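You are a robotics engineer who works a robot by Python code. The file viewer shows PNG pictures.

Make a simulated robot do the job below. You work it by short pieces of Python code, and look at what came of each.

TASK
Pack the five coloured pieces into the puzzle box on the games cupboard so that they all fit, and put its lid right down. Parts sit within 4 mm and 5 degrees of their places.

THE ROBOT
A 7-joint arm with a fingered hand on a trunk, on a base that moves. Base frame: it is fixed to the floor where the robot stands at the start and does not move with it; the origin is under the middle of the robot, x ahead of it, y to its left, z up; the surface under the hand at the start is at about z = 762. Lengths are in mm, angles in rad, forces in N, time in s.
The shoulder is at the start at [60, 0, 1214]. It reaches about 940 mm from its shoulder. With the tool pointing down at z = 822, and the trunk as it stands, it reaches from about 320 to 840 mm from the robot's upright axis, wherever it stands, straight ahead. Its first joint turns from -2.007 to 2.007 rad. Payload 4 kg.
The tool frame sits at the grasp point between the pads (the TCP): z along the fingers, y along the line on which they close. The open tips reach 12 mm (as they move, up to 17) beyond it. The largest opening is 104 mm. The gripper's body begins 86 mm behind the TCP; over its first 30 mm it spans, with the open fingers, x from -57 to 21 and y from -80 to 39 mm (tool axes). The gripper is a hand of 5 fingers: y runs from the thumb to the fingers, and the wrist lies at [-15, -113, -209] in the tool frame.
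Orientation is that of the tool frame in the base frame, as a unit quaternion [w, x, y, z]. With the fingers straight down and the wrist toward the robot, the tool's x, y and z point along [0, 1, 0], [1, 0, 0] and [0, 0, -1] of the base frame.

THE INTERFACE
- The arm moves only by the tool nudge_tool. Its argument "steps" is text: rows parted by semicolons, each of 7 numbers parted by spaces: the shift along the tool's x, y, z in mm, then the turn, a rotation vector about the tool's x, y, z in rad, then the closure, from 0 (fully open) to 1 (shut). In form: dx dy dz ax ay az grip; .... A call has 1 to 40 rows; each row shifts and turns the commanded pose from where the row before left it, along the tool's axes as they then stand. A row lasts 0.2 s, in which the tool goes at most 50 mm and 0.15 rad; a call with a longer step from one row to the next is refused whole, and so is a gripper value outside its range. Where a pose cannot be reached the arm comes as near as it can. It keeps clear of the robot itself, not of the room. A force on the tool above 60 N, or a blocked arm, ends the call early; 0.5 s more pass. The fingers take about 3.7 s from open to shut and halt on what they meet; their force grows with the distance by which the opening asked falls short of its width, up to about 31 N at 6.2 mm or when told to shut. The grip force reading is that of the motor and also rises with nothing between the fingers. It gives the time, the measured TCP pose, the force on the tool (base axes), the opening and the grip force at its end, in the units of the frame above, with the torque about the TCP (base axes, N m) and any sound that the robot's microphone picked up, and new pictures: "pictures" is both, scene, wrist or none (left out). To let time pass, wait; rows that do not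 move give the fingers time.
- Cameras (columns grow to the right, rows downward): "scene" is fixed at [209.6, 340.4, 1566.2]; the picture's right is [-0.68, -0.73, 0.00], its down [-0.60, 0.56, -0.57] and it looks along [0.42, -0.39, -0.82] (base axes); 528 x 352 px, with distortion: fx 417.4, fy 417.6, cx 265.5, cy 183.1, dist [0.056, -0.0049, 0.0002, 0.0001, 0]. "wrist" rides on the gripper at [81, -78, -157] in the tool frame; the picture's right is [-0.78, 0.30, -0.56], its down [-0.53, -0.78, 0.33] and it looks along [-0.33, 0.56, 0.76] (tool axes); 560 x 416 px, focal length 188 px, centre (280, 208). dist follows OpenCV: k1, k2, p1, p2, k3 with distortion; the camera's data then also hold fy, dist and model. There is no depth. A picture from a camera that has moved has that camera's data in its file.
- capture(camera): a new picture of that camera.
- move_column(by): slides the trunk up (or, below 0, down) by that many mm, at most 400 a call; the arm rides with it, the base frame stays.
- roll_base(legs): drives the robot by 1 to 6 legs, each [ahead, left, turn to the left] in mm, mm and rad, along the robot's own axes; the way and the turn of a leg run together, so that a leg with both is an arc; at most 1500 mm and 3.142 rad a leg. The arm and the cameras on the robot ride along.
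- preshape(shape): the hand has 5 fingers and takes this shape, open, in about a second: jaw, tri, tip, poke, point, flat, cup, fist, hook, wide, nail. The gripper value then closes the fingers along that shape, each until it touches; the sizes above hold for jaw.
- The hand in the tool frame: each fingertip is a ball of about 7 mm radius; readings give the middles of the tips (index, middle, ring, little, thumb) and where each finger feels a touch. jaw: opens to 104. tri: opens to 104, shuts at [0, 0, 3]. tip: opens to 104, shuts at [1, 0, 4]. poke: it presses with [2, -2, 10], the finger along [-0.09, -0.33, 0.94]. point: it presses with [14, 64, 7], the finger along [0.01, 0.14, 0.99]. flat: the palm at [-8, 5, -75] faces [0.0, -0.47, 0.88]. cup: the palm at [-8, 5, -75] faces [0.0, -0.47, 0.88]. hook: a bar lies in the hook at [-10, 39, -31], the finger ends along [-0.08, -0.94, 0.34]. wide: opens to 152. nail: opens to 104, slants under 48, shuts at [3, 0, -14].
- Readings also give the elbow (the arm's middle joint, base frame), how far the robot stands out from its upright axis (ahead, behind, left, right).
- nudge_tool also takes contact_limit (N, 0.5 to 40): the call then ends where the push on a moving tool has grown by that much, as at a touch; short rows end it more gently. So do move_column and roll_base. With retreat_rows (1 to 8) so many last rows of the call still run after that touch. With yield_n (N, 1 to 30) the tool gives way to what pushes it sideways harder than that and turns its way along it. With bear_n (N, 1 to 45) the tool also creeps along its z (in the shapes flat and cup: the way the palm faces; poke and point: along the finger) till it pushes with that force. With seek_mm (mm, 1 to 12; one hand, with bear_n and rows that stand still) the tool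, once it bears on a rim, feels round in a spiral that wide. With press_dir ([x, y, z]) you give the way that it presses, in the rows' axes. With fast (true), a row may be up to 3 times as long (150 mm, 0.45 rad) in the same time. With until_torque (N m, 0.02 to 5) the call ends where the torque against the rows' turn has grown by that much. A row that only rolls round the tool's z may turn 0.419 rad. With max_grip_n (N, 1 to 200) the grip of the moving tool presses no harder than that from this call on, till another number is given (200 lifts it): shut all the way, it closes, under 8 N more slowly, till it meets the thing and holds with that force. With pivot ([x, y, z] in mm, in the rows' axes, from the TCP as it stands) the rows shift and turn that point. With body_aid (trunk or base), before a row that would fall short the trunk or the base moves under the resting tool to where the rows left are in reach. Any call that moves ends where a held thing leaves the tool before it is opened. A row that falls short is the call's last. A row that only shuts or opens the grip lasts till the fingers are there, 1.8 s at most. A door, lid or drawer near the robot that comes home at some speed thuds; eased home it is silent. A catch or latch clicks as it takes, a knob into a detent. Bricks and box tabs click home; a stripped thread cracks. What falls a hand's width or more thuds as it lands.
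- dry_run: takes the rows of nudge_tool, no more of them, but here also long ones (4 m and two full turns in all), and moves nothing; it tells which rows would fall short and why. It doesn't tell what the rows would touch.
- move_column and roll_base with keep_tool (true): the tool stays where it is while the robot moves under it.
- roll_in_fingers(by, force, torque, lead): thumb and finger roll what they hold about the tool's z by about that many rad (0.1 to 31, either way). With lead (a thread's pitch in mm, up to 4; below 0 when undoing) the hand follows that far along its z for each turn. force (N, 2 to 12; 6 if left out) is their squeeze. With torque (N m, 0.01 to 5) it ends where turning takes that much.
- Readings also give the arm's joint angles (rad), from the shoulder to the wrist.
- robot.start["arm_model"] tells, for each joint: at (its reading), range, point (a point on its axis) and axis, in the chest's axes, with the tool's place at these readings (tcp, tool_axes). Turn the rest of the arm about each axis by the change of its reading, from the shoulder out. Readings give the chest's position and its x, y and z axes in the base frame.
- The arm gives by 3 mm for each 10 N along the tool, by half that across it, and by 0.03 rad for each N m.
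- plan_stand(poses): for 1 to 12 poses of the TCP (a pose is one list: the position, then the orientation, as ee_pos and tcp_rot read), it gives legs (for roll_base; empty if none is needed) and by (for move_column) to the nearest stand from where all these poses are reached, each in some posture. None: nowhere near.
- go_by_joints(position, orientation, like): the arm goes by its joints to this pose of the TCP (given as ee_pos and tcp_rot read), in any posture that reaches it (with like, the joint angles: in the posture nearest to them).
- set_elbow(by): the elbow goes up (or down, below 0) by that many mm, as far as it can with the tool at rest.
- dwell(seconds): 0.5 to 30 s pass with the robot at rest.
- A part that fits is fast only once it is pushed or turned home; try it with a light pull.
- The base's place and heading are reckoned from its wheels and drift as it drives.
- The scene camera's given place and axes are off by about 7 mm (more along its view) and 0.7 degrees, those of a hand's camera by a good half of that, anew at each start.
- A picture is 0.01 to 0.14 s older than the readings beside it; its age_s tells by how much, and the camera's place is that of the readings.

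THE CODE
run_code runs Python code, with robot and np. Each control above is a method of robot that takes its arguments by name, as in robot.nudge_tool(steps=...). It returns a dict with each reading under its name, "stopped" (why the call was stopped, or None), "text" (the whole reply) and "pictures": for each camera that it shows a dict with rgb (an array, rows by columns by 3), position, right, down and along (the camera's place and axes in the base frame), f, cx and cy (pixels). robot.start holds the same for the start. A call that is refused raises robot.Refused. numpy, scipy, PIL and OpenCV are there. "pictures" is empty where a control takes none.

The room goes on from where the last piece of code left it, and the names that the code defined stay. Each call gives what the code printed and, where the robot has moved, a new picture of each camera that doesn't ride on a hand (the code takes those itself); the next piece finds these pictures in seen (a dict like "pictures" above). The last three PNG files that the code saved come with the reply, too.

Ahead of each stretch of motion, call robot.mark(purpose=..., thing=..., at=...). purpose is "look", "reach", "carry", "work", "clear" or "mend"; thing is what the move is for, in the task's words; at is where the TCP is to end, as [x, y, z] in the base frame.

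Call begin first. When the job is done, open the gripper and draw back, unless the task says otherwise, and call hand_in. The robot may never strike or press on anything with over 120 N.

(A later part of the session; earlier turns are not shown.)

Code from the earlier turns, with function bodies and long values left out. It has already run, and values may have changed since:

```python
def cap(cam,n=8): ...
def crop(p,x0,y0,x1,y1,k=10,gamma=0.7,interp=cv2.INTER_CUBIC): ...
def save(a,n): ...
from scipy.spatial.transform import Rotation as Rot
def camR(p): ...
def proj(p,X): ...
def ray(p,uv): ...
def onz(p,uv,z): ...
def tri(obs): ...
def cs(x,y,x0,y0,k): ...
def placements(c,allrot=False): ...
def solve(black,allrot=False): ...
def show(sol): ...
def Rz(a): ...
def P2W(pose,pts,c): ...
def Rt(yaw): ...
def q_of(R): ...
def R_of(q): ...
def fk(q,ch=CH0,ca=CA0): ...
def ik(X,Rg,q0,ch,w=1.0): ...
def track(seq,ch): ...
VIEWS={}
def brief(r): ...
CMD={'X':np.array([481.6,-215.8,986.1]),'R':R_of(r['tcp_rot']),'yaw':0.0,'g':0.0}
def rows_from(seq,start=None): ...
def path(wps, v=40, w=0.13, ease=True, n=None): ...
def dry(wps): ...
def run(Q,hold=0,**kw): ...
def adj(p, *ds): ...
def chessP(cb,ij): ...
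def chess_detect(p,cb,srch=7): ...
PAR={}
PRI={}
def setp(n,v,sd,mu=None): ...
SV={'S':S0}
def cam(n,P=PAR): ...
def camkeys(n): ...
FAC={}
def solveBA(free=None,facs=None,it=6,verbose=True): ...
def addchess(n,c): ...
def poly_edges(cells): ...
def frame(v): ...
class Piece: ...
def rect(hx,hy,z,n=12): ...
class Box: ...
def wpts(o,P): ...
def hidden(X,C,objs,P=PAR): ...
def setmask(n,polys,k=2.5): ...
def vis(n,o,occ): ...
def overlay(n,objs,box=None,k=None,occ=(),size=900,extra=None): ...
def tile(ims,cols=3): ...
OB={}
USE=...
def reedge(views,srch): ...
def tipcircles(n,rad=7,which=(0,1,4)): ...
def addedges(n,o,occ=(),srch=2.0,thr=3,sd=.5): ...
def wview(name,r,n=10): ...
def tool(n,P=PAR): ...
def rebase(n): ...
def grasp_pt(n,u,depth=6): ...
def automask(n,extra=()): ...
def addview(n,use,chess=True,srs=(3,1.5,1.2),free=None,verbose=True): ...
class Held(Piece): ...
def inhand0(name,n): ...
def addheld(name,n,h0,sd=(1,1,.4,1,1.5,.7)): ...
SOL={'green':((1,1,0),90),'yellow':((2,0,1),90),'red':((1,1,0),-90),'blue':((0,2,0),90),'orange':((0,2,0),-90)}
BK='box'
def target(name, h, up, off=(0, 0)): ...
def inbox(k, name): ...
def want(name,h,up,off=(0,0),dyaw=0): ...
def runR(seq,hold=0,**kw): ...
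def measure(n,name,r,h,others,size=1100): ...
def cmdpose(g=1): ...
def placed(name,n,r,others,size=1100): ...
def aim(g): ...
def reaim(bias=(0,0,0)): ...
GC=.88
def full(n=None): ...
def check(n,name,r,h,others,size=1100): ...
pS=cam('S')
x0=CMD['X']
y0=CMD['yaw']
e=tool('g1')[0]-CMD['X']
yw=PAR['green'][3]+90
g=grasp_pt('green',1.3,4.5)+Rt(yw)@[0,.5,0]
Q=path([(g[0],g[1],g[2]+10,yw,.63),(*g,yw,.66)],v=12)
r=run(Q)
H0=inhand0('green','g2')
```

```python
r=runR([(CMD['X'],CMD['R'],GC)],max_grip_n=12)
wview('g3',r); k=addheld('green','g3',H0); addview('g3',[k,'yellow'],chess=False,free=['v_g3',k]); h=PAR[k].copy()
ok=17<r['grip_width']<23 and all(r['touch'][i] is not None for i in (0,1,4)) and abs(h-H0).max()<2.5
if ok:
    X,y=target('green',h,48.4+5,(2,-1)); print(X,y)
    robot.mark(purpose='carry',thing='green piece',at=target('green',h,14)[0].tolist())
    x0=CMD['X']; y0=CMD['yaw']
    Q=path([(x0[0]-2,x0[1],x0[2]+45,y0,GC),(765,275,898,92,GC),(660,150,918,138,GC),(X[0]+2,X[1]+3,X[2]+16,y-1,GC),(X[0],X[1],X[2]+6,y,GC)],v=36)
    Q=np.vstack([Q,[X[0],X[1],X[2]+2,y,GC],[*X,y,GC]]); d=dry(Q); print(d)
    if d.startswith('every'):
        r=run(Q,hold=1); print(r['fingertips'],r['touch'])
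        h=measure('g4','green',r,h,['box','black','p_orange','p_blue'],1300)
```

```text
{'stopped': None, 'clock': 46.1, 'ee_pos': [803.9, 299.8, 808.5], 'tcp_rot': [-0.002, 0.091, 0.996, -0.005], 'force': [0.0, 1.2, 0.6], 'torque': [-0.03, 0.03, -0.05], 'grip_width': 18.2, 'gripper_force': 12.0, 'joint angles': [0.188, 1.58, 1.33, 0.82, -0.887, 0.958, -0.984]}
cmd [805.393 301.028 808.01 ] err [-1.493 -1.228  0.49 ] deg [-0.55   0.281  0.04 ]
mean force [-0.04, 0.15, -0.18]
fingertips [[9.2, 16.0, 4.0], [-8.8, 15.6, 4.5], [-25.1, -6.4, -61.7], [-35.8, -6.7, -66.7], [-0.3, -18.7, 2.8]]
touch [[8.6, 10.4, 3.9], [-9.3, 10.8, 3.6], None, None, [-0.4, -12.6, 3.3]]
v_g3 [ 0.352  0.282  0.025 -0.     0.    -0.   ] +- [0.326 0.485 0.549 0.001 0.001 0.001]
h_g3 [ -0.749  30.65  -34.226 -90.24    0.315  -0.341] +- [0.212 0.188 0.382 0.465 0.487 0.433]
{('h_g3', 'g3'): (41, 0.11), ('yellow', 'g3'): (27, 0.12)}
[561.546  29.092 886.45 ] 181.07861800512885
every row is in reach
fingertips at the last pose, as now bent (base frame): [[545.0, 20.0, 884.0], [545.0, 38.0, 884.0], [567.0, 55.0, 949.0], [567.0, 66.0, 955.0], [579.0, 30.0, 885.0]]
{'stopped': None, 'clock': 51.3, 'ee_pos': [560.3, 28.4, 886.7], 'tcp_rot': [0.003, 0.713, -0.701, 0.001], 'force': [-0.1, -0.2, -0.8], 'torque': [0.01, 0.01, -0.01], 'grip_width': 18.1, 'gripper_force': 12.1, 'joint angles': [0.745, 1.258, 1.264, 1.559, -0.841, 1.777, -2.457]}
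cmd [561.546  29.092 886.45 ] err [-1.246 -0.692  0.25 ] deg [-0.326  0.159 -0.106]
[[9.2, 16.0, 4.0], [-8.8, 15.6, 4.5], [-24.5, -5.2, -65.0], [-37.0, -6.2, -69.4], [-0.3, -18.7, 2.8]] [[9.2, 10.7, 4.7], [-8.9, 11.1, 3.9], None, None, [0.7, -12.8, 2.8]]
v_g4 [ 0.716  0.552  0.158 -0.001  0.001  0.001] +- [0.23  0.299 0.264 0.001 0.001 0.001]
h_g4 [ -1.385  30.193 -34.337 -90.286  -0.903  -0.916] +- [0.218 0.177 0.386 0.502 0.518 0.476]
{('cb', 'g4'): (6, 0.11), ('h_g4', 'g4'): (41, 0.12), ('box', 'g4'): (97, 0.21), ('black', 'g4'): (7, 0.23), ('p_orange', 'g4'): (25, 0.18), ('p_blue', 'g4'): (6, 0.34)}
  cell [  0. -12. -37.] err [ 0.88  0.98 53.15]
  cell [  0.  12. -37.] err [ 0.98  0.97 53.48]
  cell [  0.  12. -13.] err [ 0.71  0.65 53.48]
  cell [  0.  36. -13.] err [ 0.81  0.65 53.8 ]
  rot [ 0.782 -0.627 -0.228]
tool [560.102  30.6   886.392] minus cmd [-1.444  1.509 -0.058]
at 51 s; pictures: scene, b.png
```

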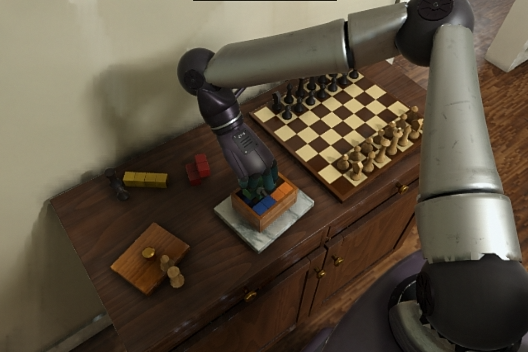

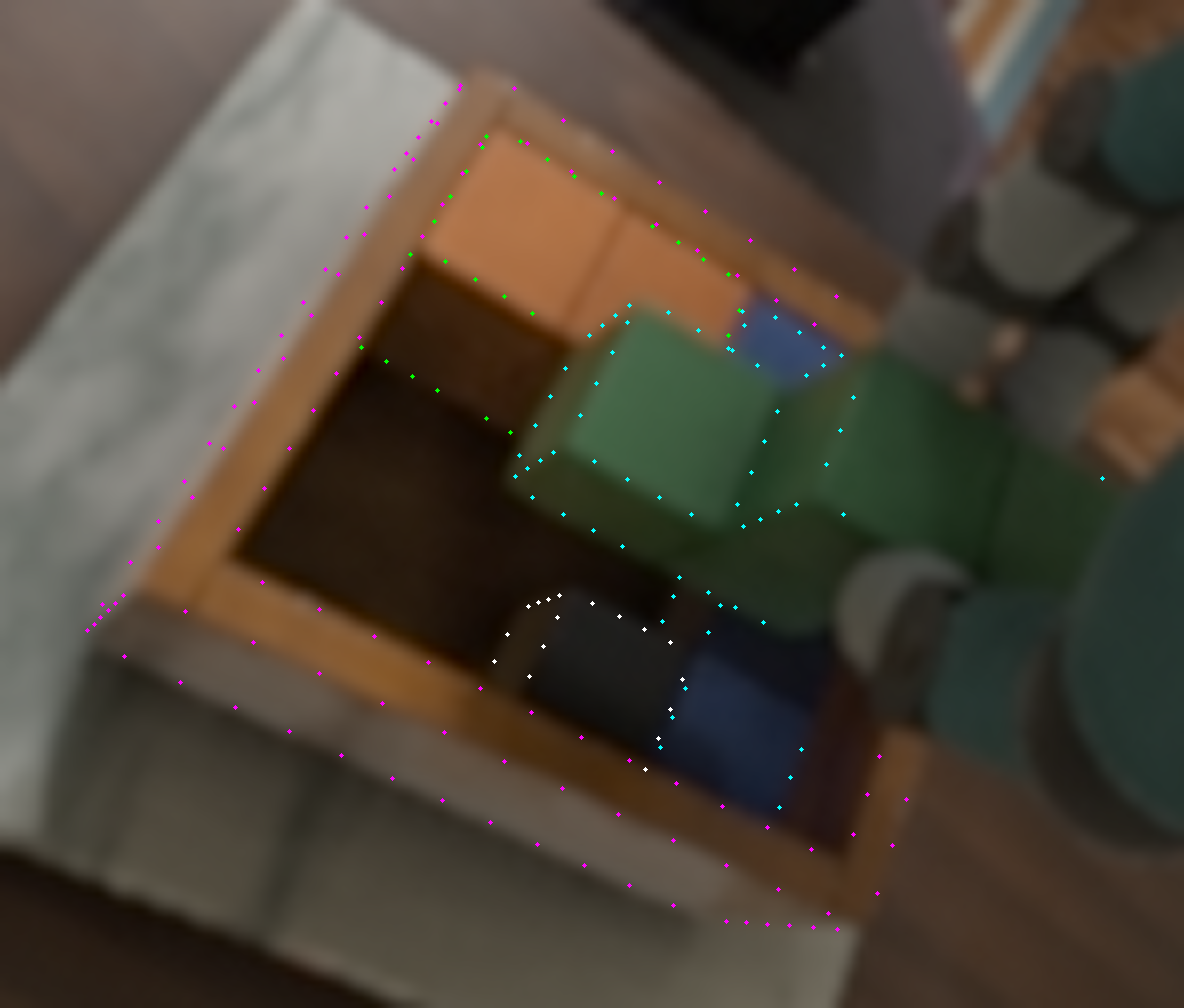

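```python
full('g4'); inbox('h_g4','green'); h=PAR['h_g4'].copy()
tb,Rb=frame(PAR['box']); print('black',Rb.T@(PAR['black'][:3]-tb))
Xa,Ra,e=aim(GC); Xv,Rv=tool('g4'); print(Xv-Xa,np.degrees(Rot.from_matrix(Rv@Ra.T).as_rotvec()))
rebase('g4')
seq=[(*want('green',h,u,o),GC) for u,o in [(52,(1.8,0)),(50,(2.2,-.6)),(47,(2.2,-.6)),(43,(2.2,-.6)),(38,(1.6,-.6)),(33,(.8,-.6)),(30,(.5,-.5)),(28,(.5,-.5))]]
r=runR(seq,hold=2,contact_limit=2)
check('g5','green',r,h,['box','black','p_orange','p_blue'])
```

```text
M [-1.879 -1.096 -1.547 -0.     0.004 -0.003] box [560.633  11.287 835.983   0.846] [73.104 97.161  6.791 53.562] [24.067  0.466] [762.227]
  cell [  0. -12. -37.] err [ 0.82  1.03 52.94]
  cell [  0.  12. -37.] err [ 0.9   1.03 53.24]
  cell [  0.  12. -13.] err [ 0.63  0.72 53.24]
  cell [  0.  36. -13.] err [ 0.71  0.72 53.55]
  rot [ 0.731 -0.621 -0.177]
black [ 24.387  12.166 -36.577]
[-0.677  0.941 -1.21 ] [-0.089  0.235 -0.075]
rebase [559.968  30.471 886.383] 180.90752429104583 [-0.135  0.284]
{'stopped': None, 'clock': 53.5, 'ee_pos': [560.5, 29.0, 861.9], 'tcp_rot': [0.007, 0.713, -0.701, -0.001], 'force': [-0.2, 0.3, -0.8], 'torque': [0.03, 0.03, -0.02], 'grip_width': 18.6, 'gripper_force': 11.9, 'joint angles': [0.726, 1.295, 1.222, 1.545, -0.871, 1.749, -2.464]}
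cmd [559.937  29.373 861.07 ] err [ 0.563 -0.373  0.83 ] deg [ 0.383 -0.25  -0.112]
mean force [0.3, 0.6, -0.29]
fingertips [[8.0, 15.3, 4.2], [-8.7, 15.5, 4.5], [-24.9, -4.1, -66.5], [-36.7, -4.5, -70.2], [-0.3, -18.7, 2.8]]
touch [[7.7, 11.5, 3.7], [-7.5, 11.3, 3.6], None, None, [0.2, -13.0, 3.2]]
v_g5 [ 0.108  0.299 -0.931 -0.001 -0.001  0.001] +- [0.229 0.282 0.257 0.001 0.001 0.001]
h_g5 [ -1.244  30.102 -34.321 -90.273  -0.92   -0.898] +- [0.12  0.106 0.098 0.146 0.188 0.186]
{('cb', 'g5'): (2, 0.07), ('h_g5', 'g5'): (34, 0.25), ('box', 'g5'): (96, 0.2), ('black', 'g5'): (8, 0.26), ('p_orange', 'g5'): (31, 0.26), ('p_blue', 'g5'): (4, 0.4)}
  cell [  0. -12. -37.] err [ 1.89  0.16 29.04]
  cell [  0.  12. -37.] err [ 1.96  0.16 29.18]
  cell [  0.  12. -13.] err [ 1.88  0.02 29.18]
  cell [  0.  36. -13.] err [ 1.95  0.02 29.32]
  rot [ 0.338 -0.212 -0.172]
tool [561.376  29.893 862.26 ] minus cmd [1.439 0.519 1.19 ]
at 54 s; pictures: scene, b.png
```

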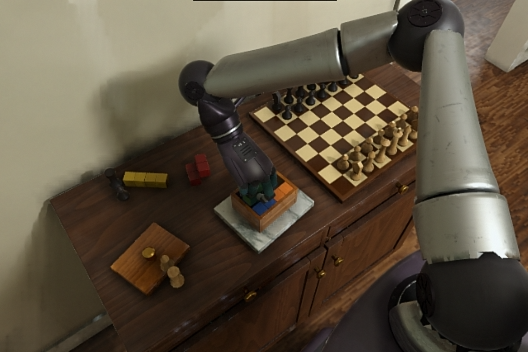

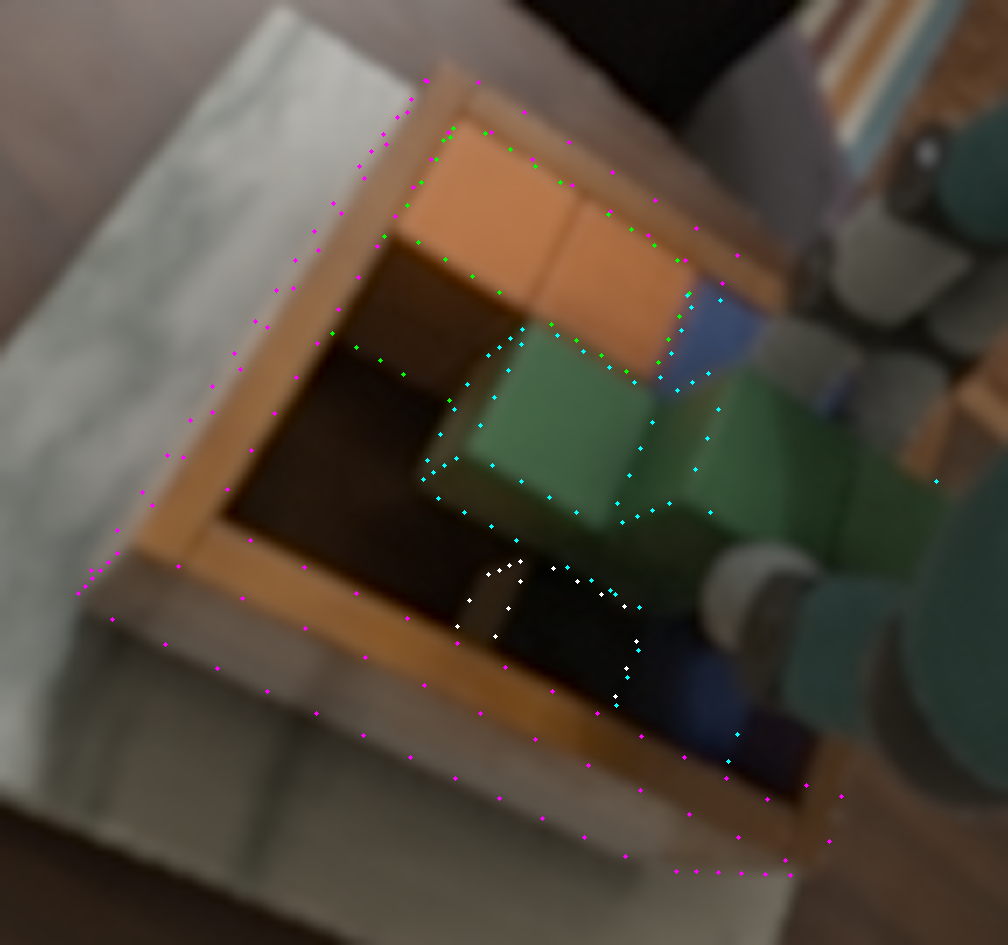

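```python
def rel(ds,g=None): return [(CMD['X']+Rz(PAR[BK][3])@np.array(d,float),CMD['R'],CMD['g'] if g is None else g) for d in ds]
CMD['X']=tool('g5')[0]
r=runR(rel([(-1.1,-.3,-1),(-1.5,-.4,-2.5),(-1.5,-.4,-4),(-1.5,-.4,-5.5),(-1.5,-.4,-7),(-1.5,-.4,-9),(-1.7,-.1,-11.5),(-1.9,.2,-13.5),(-2,.3,-15)]),hold=2,contact_limit=2.5)
check('g6','green',r,h,['box','black','p_orange','p_blue'])
```

```text
{'stopped': None, 'clock': 55.9, 'ee_pos': [559.4, 29.3, 848.4], 'tcp_rot': [0.007, 0.713, -0.701, -0.001], 'force': [0.8, 0.2, 0.4], 'torque': [0.01, -0.03, -0.01], 'grip_width': 18.3, 'gripper_force': 12.6, 'joint angles': [0.726, 1.326, 1.211, 1.55, -0.899, 1.731, -2.459]}
cmd [559.372  30.163 847.26 ] err [ 0.028 -0.863  1.14 ] deg [ 0.383 -0.25  -0.112]
mean force [0.83, -0.01, -0.09]
fingertips [[8.8, 14.6, 4.8], [-8.3, 16.0, 3.9], [-24.9, -4.1, -66.5], [-36.7, -4.5, -70.2], [-1.6, -17.7, 3.2]]
touch [[8.9, 10.1, 4.2], [-9.3, 10.9, 3.5], None, None, [-0.9, -12.7, 3.8]]
v_g6 [ 0.148  1.634 -0.304 -0.002 -0.     0.001] +- [0.21  0.264 0.236 0.001 0.001 0.001]
h_g6 [ -1.636  29.99  -34.361 -90.231  -0.795  -0.814] +- [0.122 0.104 0.098 0.146 0.19  0.185]
{('cb', 'g6'): (2, 0.1), ('h_g6', 'g6'): (34, 0.43), ('box', 'g6'): (97, 0.17), ('black', 'g6'): (5, 0.25), ('p_orange', 'g6'): (29, 0.2), ('p_blue', 'g6'): (1, 1.11)}
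  cell [  0. -12. -37.] err [ 0.03  0.11 13.89]
  cell [  0.  12. -37.] err [ 0.09  0.11 14.01]
  cell [  0.  12. -13.] err [ 0.02 -0.01 14.01]
  cell [  0.  36. -13.] err [ 0.07 -0.02 14.14]
  rot [ 0.289 -0.172 -0.142]
tool [559.08   29.673 847.178] minus cmd [-0.292 -0.49  -0.083]
at 56 s; pictures: scene, b.png
```

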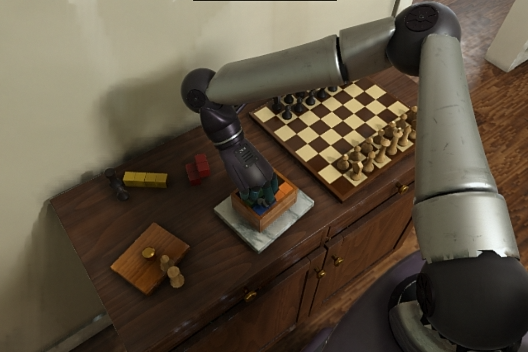

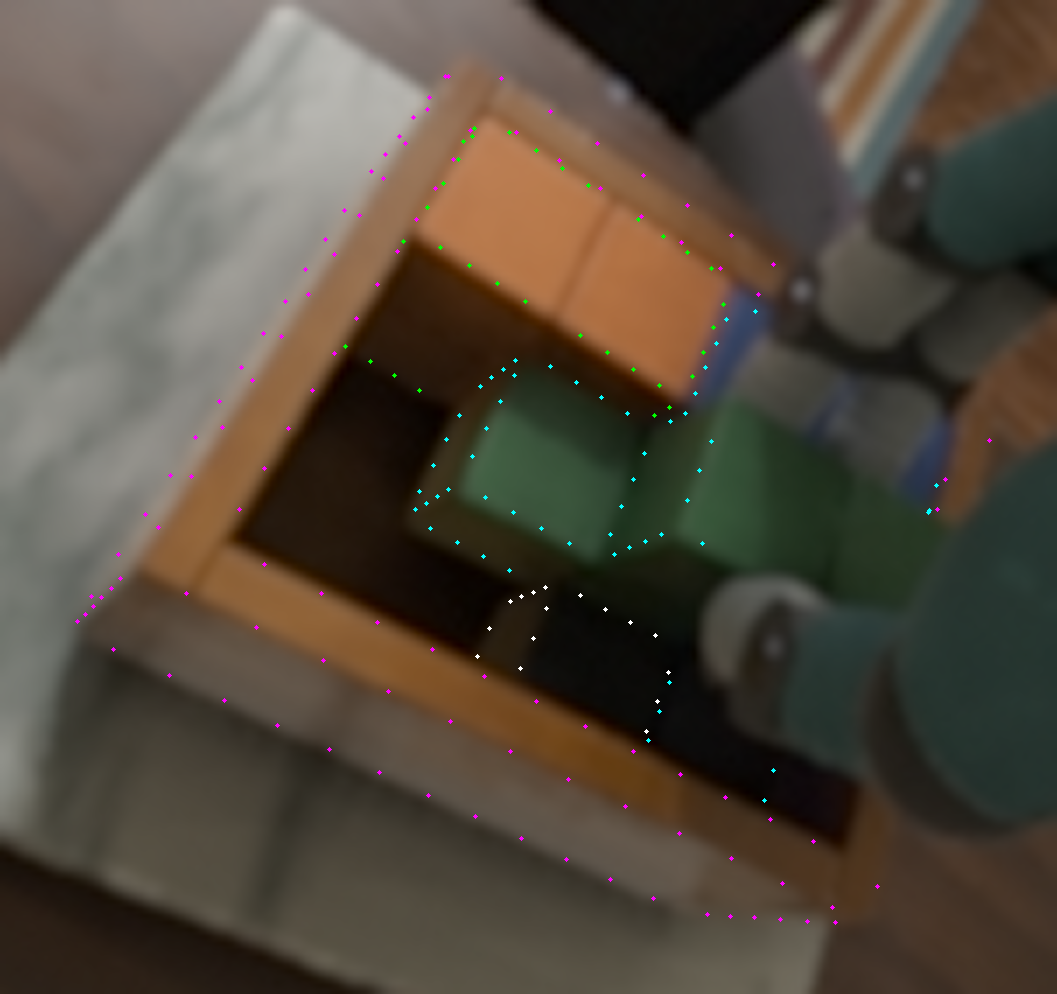

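```python
r=runR(rel([(0,.7,-.6)]))
robot.mark(purpose='clear',thing='green piece',at=(CMD['X']+[0,0,30]).tolist())
r=runR([(CMD['X'],CMD['R'],.70)])
placed('green','g7',r,['box','black','p_orange','p_blue'])
```

```text
{'stopped': None, 'clock': 56.3, 'ee_pos': [559.3, 29.3, 848.4], 'tcp_rot': [0.007, 0.713, -0.701, -0.001], 'force': [0.6, 0.8, -0.6], 'torque': [0.01, 0.0, -0.03], 'grip_width': 18.1, 'gripper_force': 11.7, 'joint angles': [0.726, 1.326, 1.211, 1.55, -0.899, 1.731, -2.459]}
cmd [559.362  30.863 846.66 ] err [-0.062 -1.563  1.74 ] deg [ 0.383 -0.25  -0.112]
fingertips [[8.8, 14.6, 4.8], [-8.3, 16.0, 3.9], [-24.9, -4.1, -66.5], [-36.7, -4.5, -70.2], [-1.6, -17.7, 3.2]]
touch [[8.9, 9.6, 4.2], [-8.9, 10.6, 3.4], None, None, [-1.3, -13.1, 2.3]]
{'stopped': None, 'clock': 57.7, 'ee_pos': [559.2, 29.3, 848.6], 'tcp_rot': [0.007, 0.713, -0.701, -0.001], 'force': [0.1, 0.4, 0.8], 'torque': [0.03, 0.04, 0.03], 'grip_width': 30.8, 'gripper_force': 0.0, 'joint angles': [0.726, 1.326, 1.211, 1.55, -0.899, 1.731, -2.459]}
cmd [559.362  30.863 846.66 ] err [-0.162 -1.563  1.94 ] deg [ 0.383 -0.25  -0.112]
mean force [-0.06, -0.06, 0.03]
fingertips [[8.9, 21.6, 4.2], [-9.4, 22.8, 3.5], [-25.4, -7.0, -57.2], [-36.6, -6.5, -64.5], [-0.6, -23.8, 3.0]]
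v_g7 [ 0.088  1.633 -0.322 -0.002 -0.     0.001] +- [0.212 0.264 0.228 0.001 0.001 0.001]
p_green [560.48   -0.947 799.11   91.55   -0.151  -0.927] +- [0.314 0.292 0.487 0.737 0.555 0.564]
{('cb', 'g7'): (2, 0.12), ('p_green', 'g7'): (27, 0.24), ('box', 'g7'): (100, 0.18), ('black', 'g7'): (1, 0.29), ('p_orange', 'g7'): (30, 0.22)}
  cell [  0. -12. -37.] err [-0.33 -0.23 -0.07]
  cell [  0.  12. -37.] err [-0.63 -0.24  0.32]
  cell [  0.  12. -13.] err [-0.69 -0.63  0.31]
  cell [  0.  36. -13.] err [-0.98 -0.63  0.7 ]
  rot [ 0.928 -0.146  0.704]
at 58 s; pictures: scene, b.png
```

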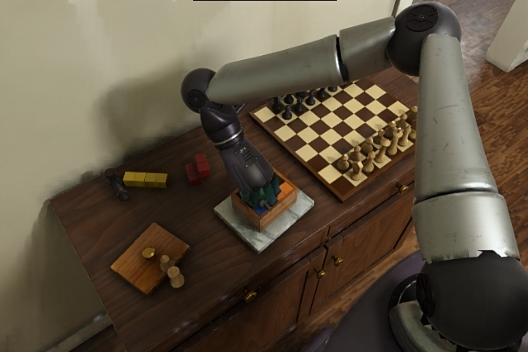

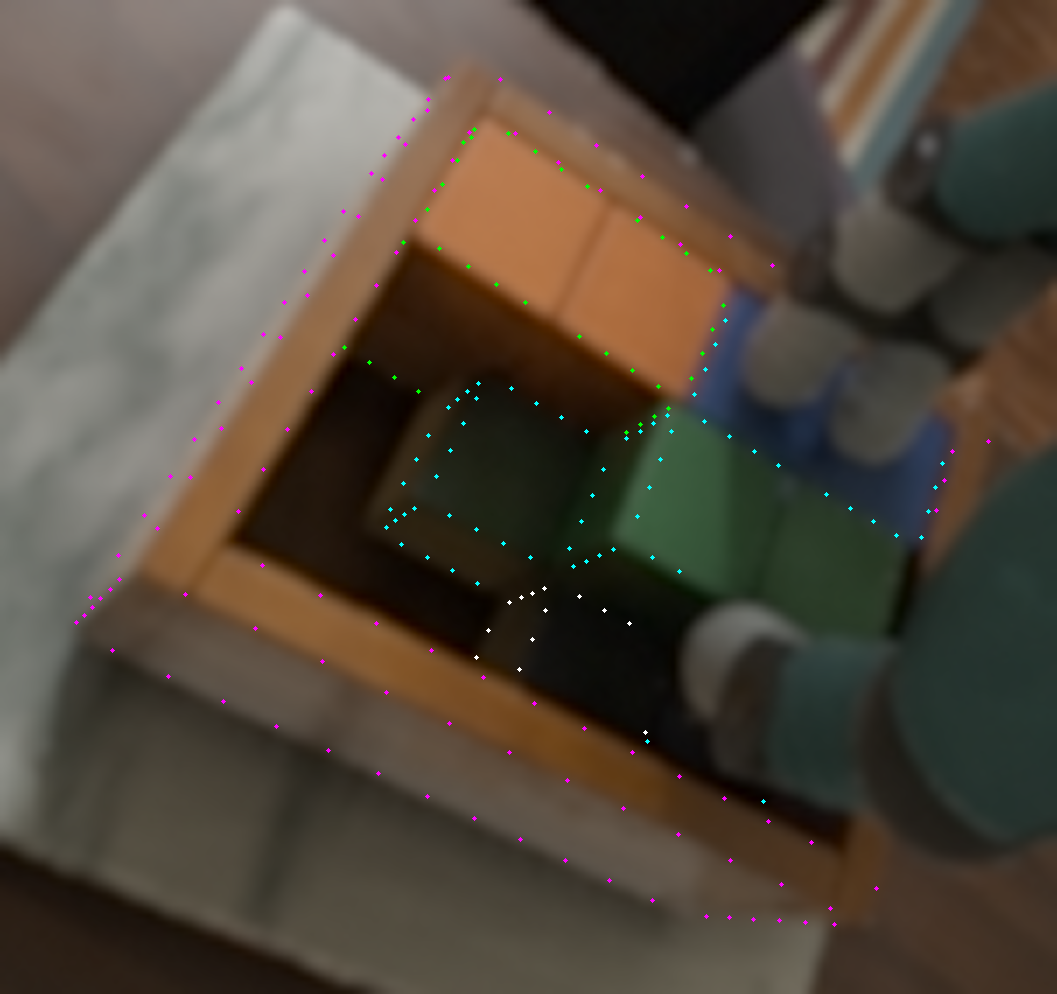

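```python
reaim((0,.3,-.8))
yw=PAR['red'][3]+90; g=grasp_pt('red',.55,4.5)+Rt(yw)@[0,.7,0]; print(g,yw)
x0=CMD['X']; y0=CMD['yaw']
Q=path([(x0[0]+4,x0[1],x0[2]+20,y0-3,.69),(650,40,885,118,.64),(g[0]-3,g[1],g[2]+48,yw+2,.6),(g[0],g[1],g[2]+29,yw,.6)],v=32,w=.145)
Q=np.vstack([Q,[g[0],g[1],g[2]+24,yw,.6]])
d=dry(list(Q)+[(*g,yw,.6),(g[0],g[1],890,yw,.6),(561,-14,900,0,.6),(561,-14,845,0,.6),(561,-14,900,0,.6),(795,158,850,-46,.6),(795,158,783,-46,.6)]); print(d)
if d.startswith('every'):
    robot.mark(purpose='reach',thing='red piece',at=g.tolist())
    r=run(Q); wview('r1',r); addview('r1',['red','yellow'],chess=False,srs=(4,2,1.2)); full('r1')
    print(PAR['red'],PAR['v_r1'],tool('r1')[0]-CMD['X'])
    save(overlay('r1',[OB[a] for a in USE['r1']],box=(0,0,560,416),k=3),'b.png')
```

```text
aim [558.812  28.737 846.622] tilt [-0.748  0.644  0.05 ] fit 0.3253077940842823 was [559.362  30.863 846.66 ]
[726.769  49.63  808.195] 65.42158725969313
every row is in reach
fingertips at the last pose, as now bent (base frame): [[817.0, 149.0, 780.0], [805.0, 136.0, 780.0], [772.0, 146.0, 841.0], [764.0, 138.0, 848.0], [778.0, 176.0, 781.0]]
{'stopped': None, 'clock': 61.9, 'ee_pos': [726.7, 50.1, 832.5], 'tcp_rot': [0.001, 0.211, 0.977, 0.0], 'force': [-0.3, 0.6, 0.1], 'torque': [0.02, 0.01, 0.0], 'grip_width': 40.8, 'gripper_force': 0.0, 'joint angles': [0.822, 1.286, 1.068, 1.417, -0.548, 0.714, -1.107]}
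cmd [726.769  49.63  832.195] err [-0.069  0.47   0.305] deg [-0.024 -0.112  0.205]
v_r1 [ 0.343  0.577  0.273 -0.     0.     0.   ] +- [0.334 0.326 0.492 0.001 0.001 0.001]
{('red', 'r1'): (53, 0.27), ('yellow', 'r1'): (57, 0.11)}
M [-1.825 -0.883 -1.427 -0.     0.004 -0.003] box [560.389  11.225 835.994   0.86 ] [73.04  97.121  6.792 53.484] [24.058  0.469] [762.16]
[714.26  54.51 775.   -24.61] [ 0.207  0.429  0.245 -0.    -0.     0.   ] [-0.146  1.301 -0.632]
at 62 s; pictures: scene, b.png
```

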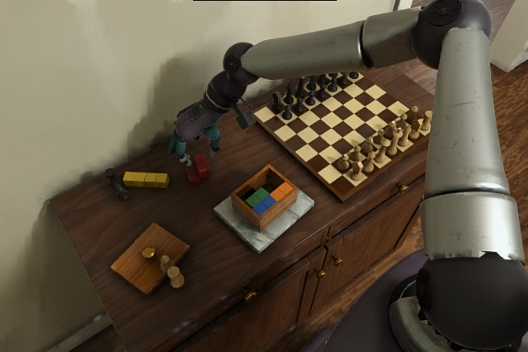

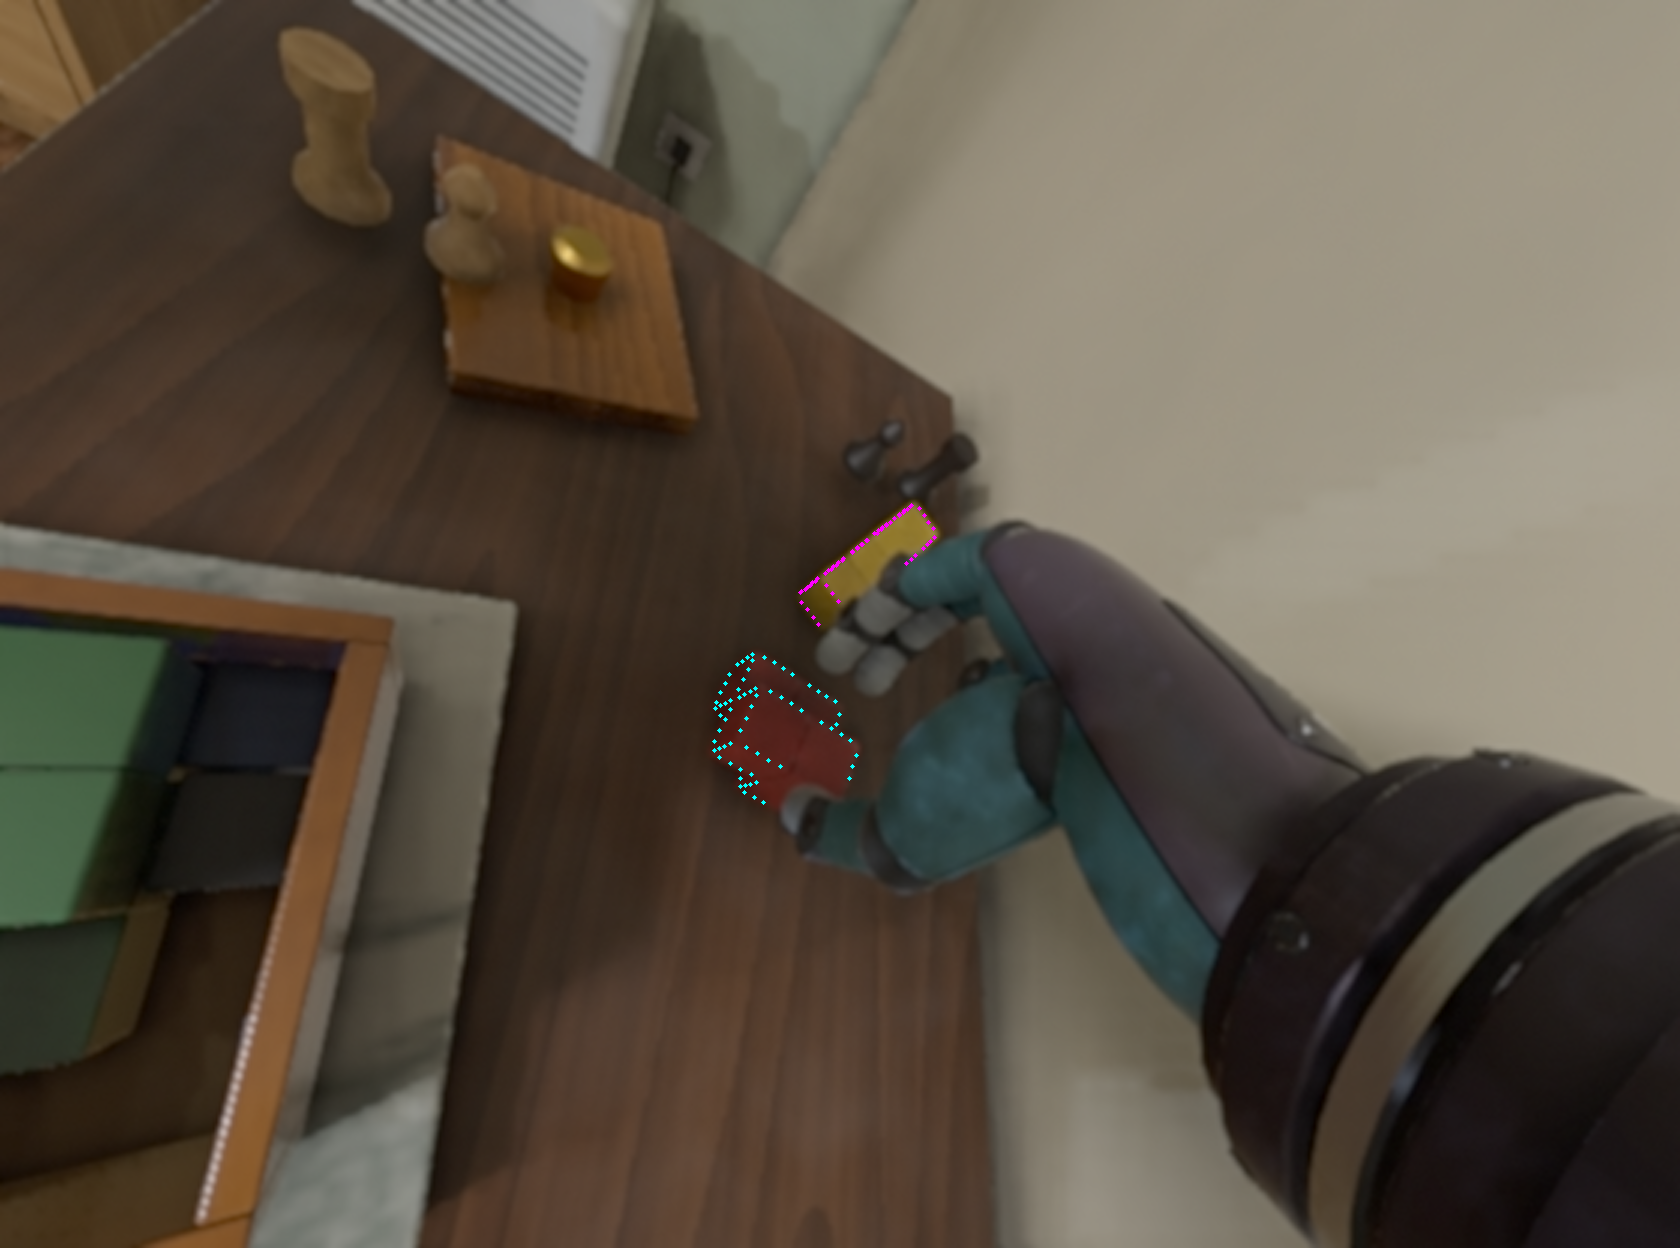

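```python
for k_ in list(FAC):
    if k_[0] in('p_blue',): FAC.pop(k_)
for nm in ('orange','blue','green'):
    (i,j,k),yw_=SOL[nm]; tb,Rb=frame(PAR[BK]); PRI['p_'+nm]=(np.array([*(tb+Rb@np.array([(i-1)*24,(j-1.5)*24,-36.7+24*k])),PAR[BK][3]+yw_,0,0]),np.array([1,1,.4,1,.2,.2]))
PAR['p_blue']=PRI['p_blue'][0].copy()
addview('r1',['red','yellow','box','black','p_green','p_blue'],chess=False,srs=(3,2,1.2),free=['v_r1','p_green','p_blue']); full('r1')
e=tool('r1')[0]-CMD['X']; print(e); CMD['X']=CMD['X']+e*.7
yw=PAR['red'][3]+90; g=grasp_pt('red',.55,4.8)+Rt(yw)@[0,.7,0]; print(g,yw)
Q=path([(g[0],g[1],g[2]+10,yw,.63),(*g,yw,.66)],v=12)
r=run(Q); wview('r2',r); addview('r2',['red','yellow','box','black','p_green','p_blue'],chess=False); full('r2')
H0=inhand0('red','r2'); print(H0, tool('r2')[0]-g)
for nm in ('orange','blue','green'): inbox('p_'+nm,nm)
tb,Rb=frame(PAR['box']); print('black',Rb.T@(PAR['black'][:3]-tb))
save(overlay('r1',[OB[a] for a in ['box','black','p_green','p_blue']],size=1300),'a.png')
save(overlay('r2',[OB['red']],size=900),'b.png')
```

```text
v_r1 [-0.182  0.333 -0.18  -0.     0.001  0.001] +- [0.264 0.233 0.164 0.001 0.001 0.001]
p_green [560.387  -1.492 799.3    92.204  -0.214  -0.06 ] +- [0.155 0.232 0.367 0.194 0.17  0.192]
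p_blue [536.199  23.444 799.315  91.322  -0.005   0.002] +- [1.    0.644 0.397 0.743 0.2   0.2  ]
{('p_green', 'g7'): (27, 0.25), ('red', 'r1'): (54, 0.3), ('yellow', 'r1'): (57, 0.11), ('box', 'r1'): (57, 0.2), ('black', 'r1'): (8, 0.45), ('p_green', 'r1'): (16, 0.31), ('p_blue', 'r1'): (4, 0.28)}
M [-1.742 -0.995 -1.673 -0.     0.004 -0.003] box [560.452  11.254 836.236   0.863] [73.039 97.17   6.807 53.395] [24.058  0.466] [762.407]
[-0.451  1.205 -0.434]
[726.543  49.619 808.07 ] 65.38499141642012
{'stopped': None, 'clock': 63.1, 'ee_pos': [727.5, 48.3, 808.8], 'tcp_rot': [0.001, 0.211, 0.977, 0.0], 'force': [-0.2, -0.4, -0.2], 'torque': [-0.01, 0.0, 0.02], 'grip_width': 35.4, 'gripper_force': 0.1, 'joint angles': [0.813, 1.328, 1.045, 1.401, -0.56, 0.689, -1.129]}
cmd [726.543  49.619 808.07 ] err [ 0.957 -1.319  0.73 ] deg [-0.024 -0.112  0.241]
v_r2 [-0.454  0.684 -0.047 -0.001  0.     0.001] +- [0.199 0.209 0.123 0.001 0.001 0.001]
{('red', 'r2'): (35, 0.2), ('yellow', 'r2'): (62, 0.19), ('box', 'r2'): (51, 0.21), ('black', 'r2'): (7, 0.1), ('p_green', 'r2'): (14, 0.45), ('p_blue', 'r2'): (1, 0.09)}
M [-1.784 -0.968 -1.659 -0.     0.004 -0.003] box [560.47   11.297 836.155   0.87 ] [73.045 97.182  6.821 53.357] [24.056  0.456] [762.326]
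[ -0.43   13.625 -34.383 -90.149  -0.123   0.065] [ 0.194 -0.407  0.228]
  cell [-24.  12. -37.] err [-0.92 -0.12 -0.25]
  cell [-24. -12. -37.] err [-1.05 -0.12 -0.26]
  cell [-24. -36. -37.] err [-1.18 -0.12 -0.27]
  cell [-24. -12. -13.] err [-1.11 -0.13 -0.26]
  cell [-24. -36. -13.] err [-1.24 -0.13 -0.27]
  rot [ 0.021 -0.139 -0.309]
  cell [-24.  36. -37.] err [-0.28  0.54 -0.04]
  cell [  0.  36. -37.] err [-0.28  0.73 -0.03]
  cell [ 24.  36. -37.] err [-0.28  0.92 -0.03]
  cell [-24.  36. -13.] err [-0.28  0.54 -0.04]
  cell [-24.  12. -13.] err [-0.09  0.54 -0.04]
  rot [-0.001 -0.006  0.455]
  cell [  0. -12. -37.] err [-0.2  -0.5  -0.02]
  cell [  0.  12. -37.] err [-0.74 -0.51  0.02]
  cell [  0.  12. -13.] err [-0.94 -0.55  0.01]
  cell [  0.  36. -13.] err [-1.48 -0.55  0.05]
  rot [ 0.082 -0.484  1.281]
black [ 24.298  11.975 -36.309]
at 63 s; pictures: scene, a.png, b.png
```

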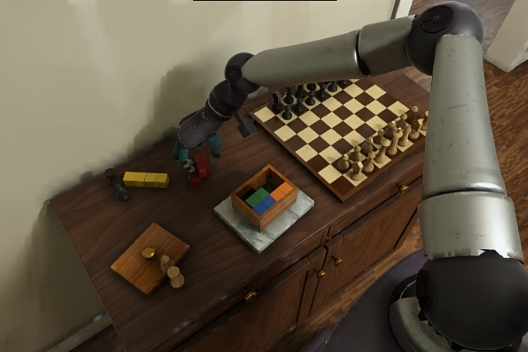

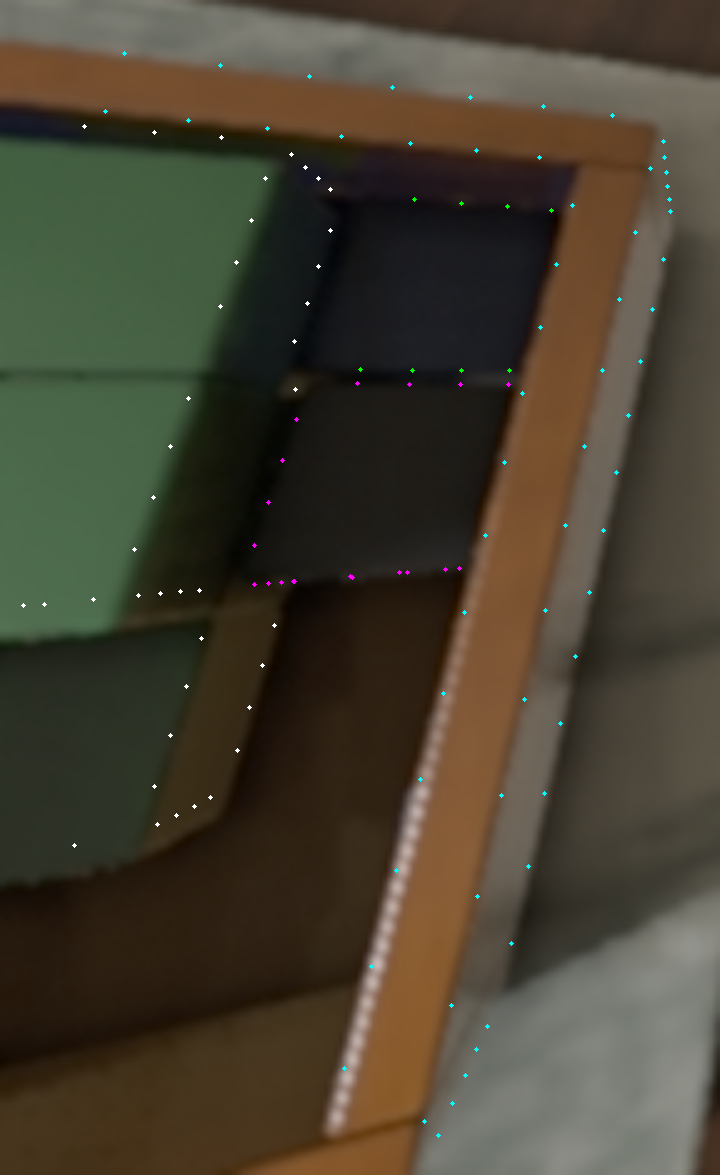

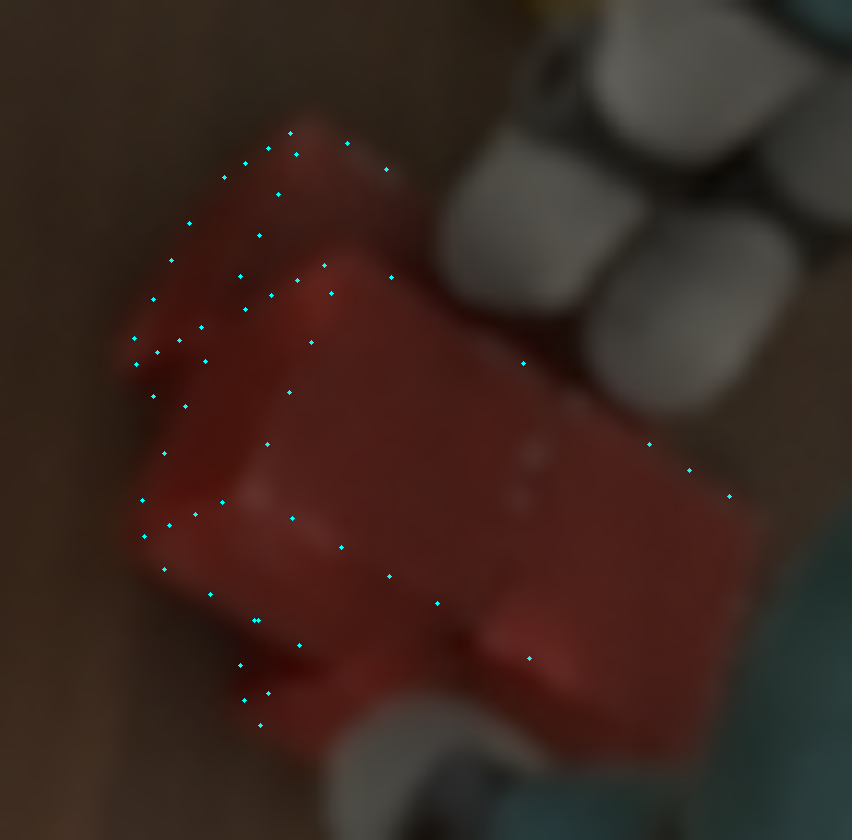

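```python
for k_ in list(FAC):
    if k_[0] in('p_green',): FAC.pop(k_)
PAR['p_green']=PRI['p_green'][0].copy(); PAR['p_green'][1]-=2; PRI['p_green']=(PRI['p_green'][0],np.array([3,3,2,2,2,2]))
for sr in (6,4,2.5,1.5):
    for n in ('r1','r2'): addedges(n,OB['p_green'],[OB[a] for a in('box',)],sr,thr=1.5)
    solveBA(free=['p_green'],it=4,verbose=sr<2)
inbox('p_green','green')
save(tile([overlay('r1',[OB[a] for a in ['p_green']],box=(0,180,140,416),k=5,occ=[OB['box']]),overlay('r2',[OB[a] for a in ['p_green']],box=(0,140,140,376),k=5,occ=[OB['box']])],2),'a.png')
save(tile([overlay('g7',[OB['p_green']],box=(210,215,310,300),k=8,occ=[OB['box']]),crop(VIEWS['g7'],210,215,310,300,8,.5)],2),'b.png')
SV['S3']=cap('scene',12)
save(tile([overlay('S3',[OB['p_green']],box=(235,168,295,228),k=13,occ=[OB[a] for a in('box','p_blue','p_orange')]),crop(SV['S3'],235,168,295,228,13)],2),'c.png')
```

```text
p_green [560.75   -3.655 799.819  91.609  -1.031  -0.517] +- [0.109 0.114 0.388 0.183 0.191 0.293]
{('p_green', 'r1'): (30, 0.14), ('p_green', 'r2'): (24, 0.12)}
  cell [  0. -12. -37.] err [ 0.05 -2.95  0.46]
  cell [  0.  12. -37.] err [-0.26 -2.96  0.68]
  cell [  0.  12. -13.] err [-0.69 -3.18  0.68]
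  cell [  0.  36. -13.] err [-1.   -3.18  0.89]
  rot [ 0.523 -1.027  0.739]
at 63 s; pictures: a.png, b.png, c.png
```

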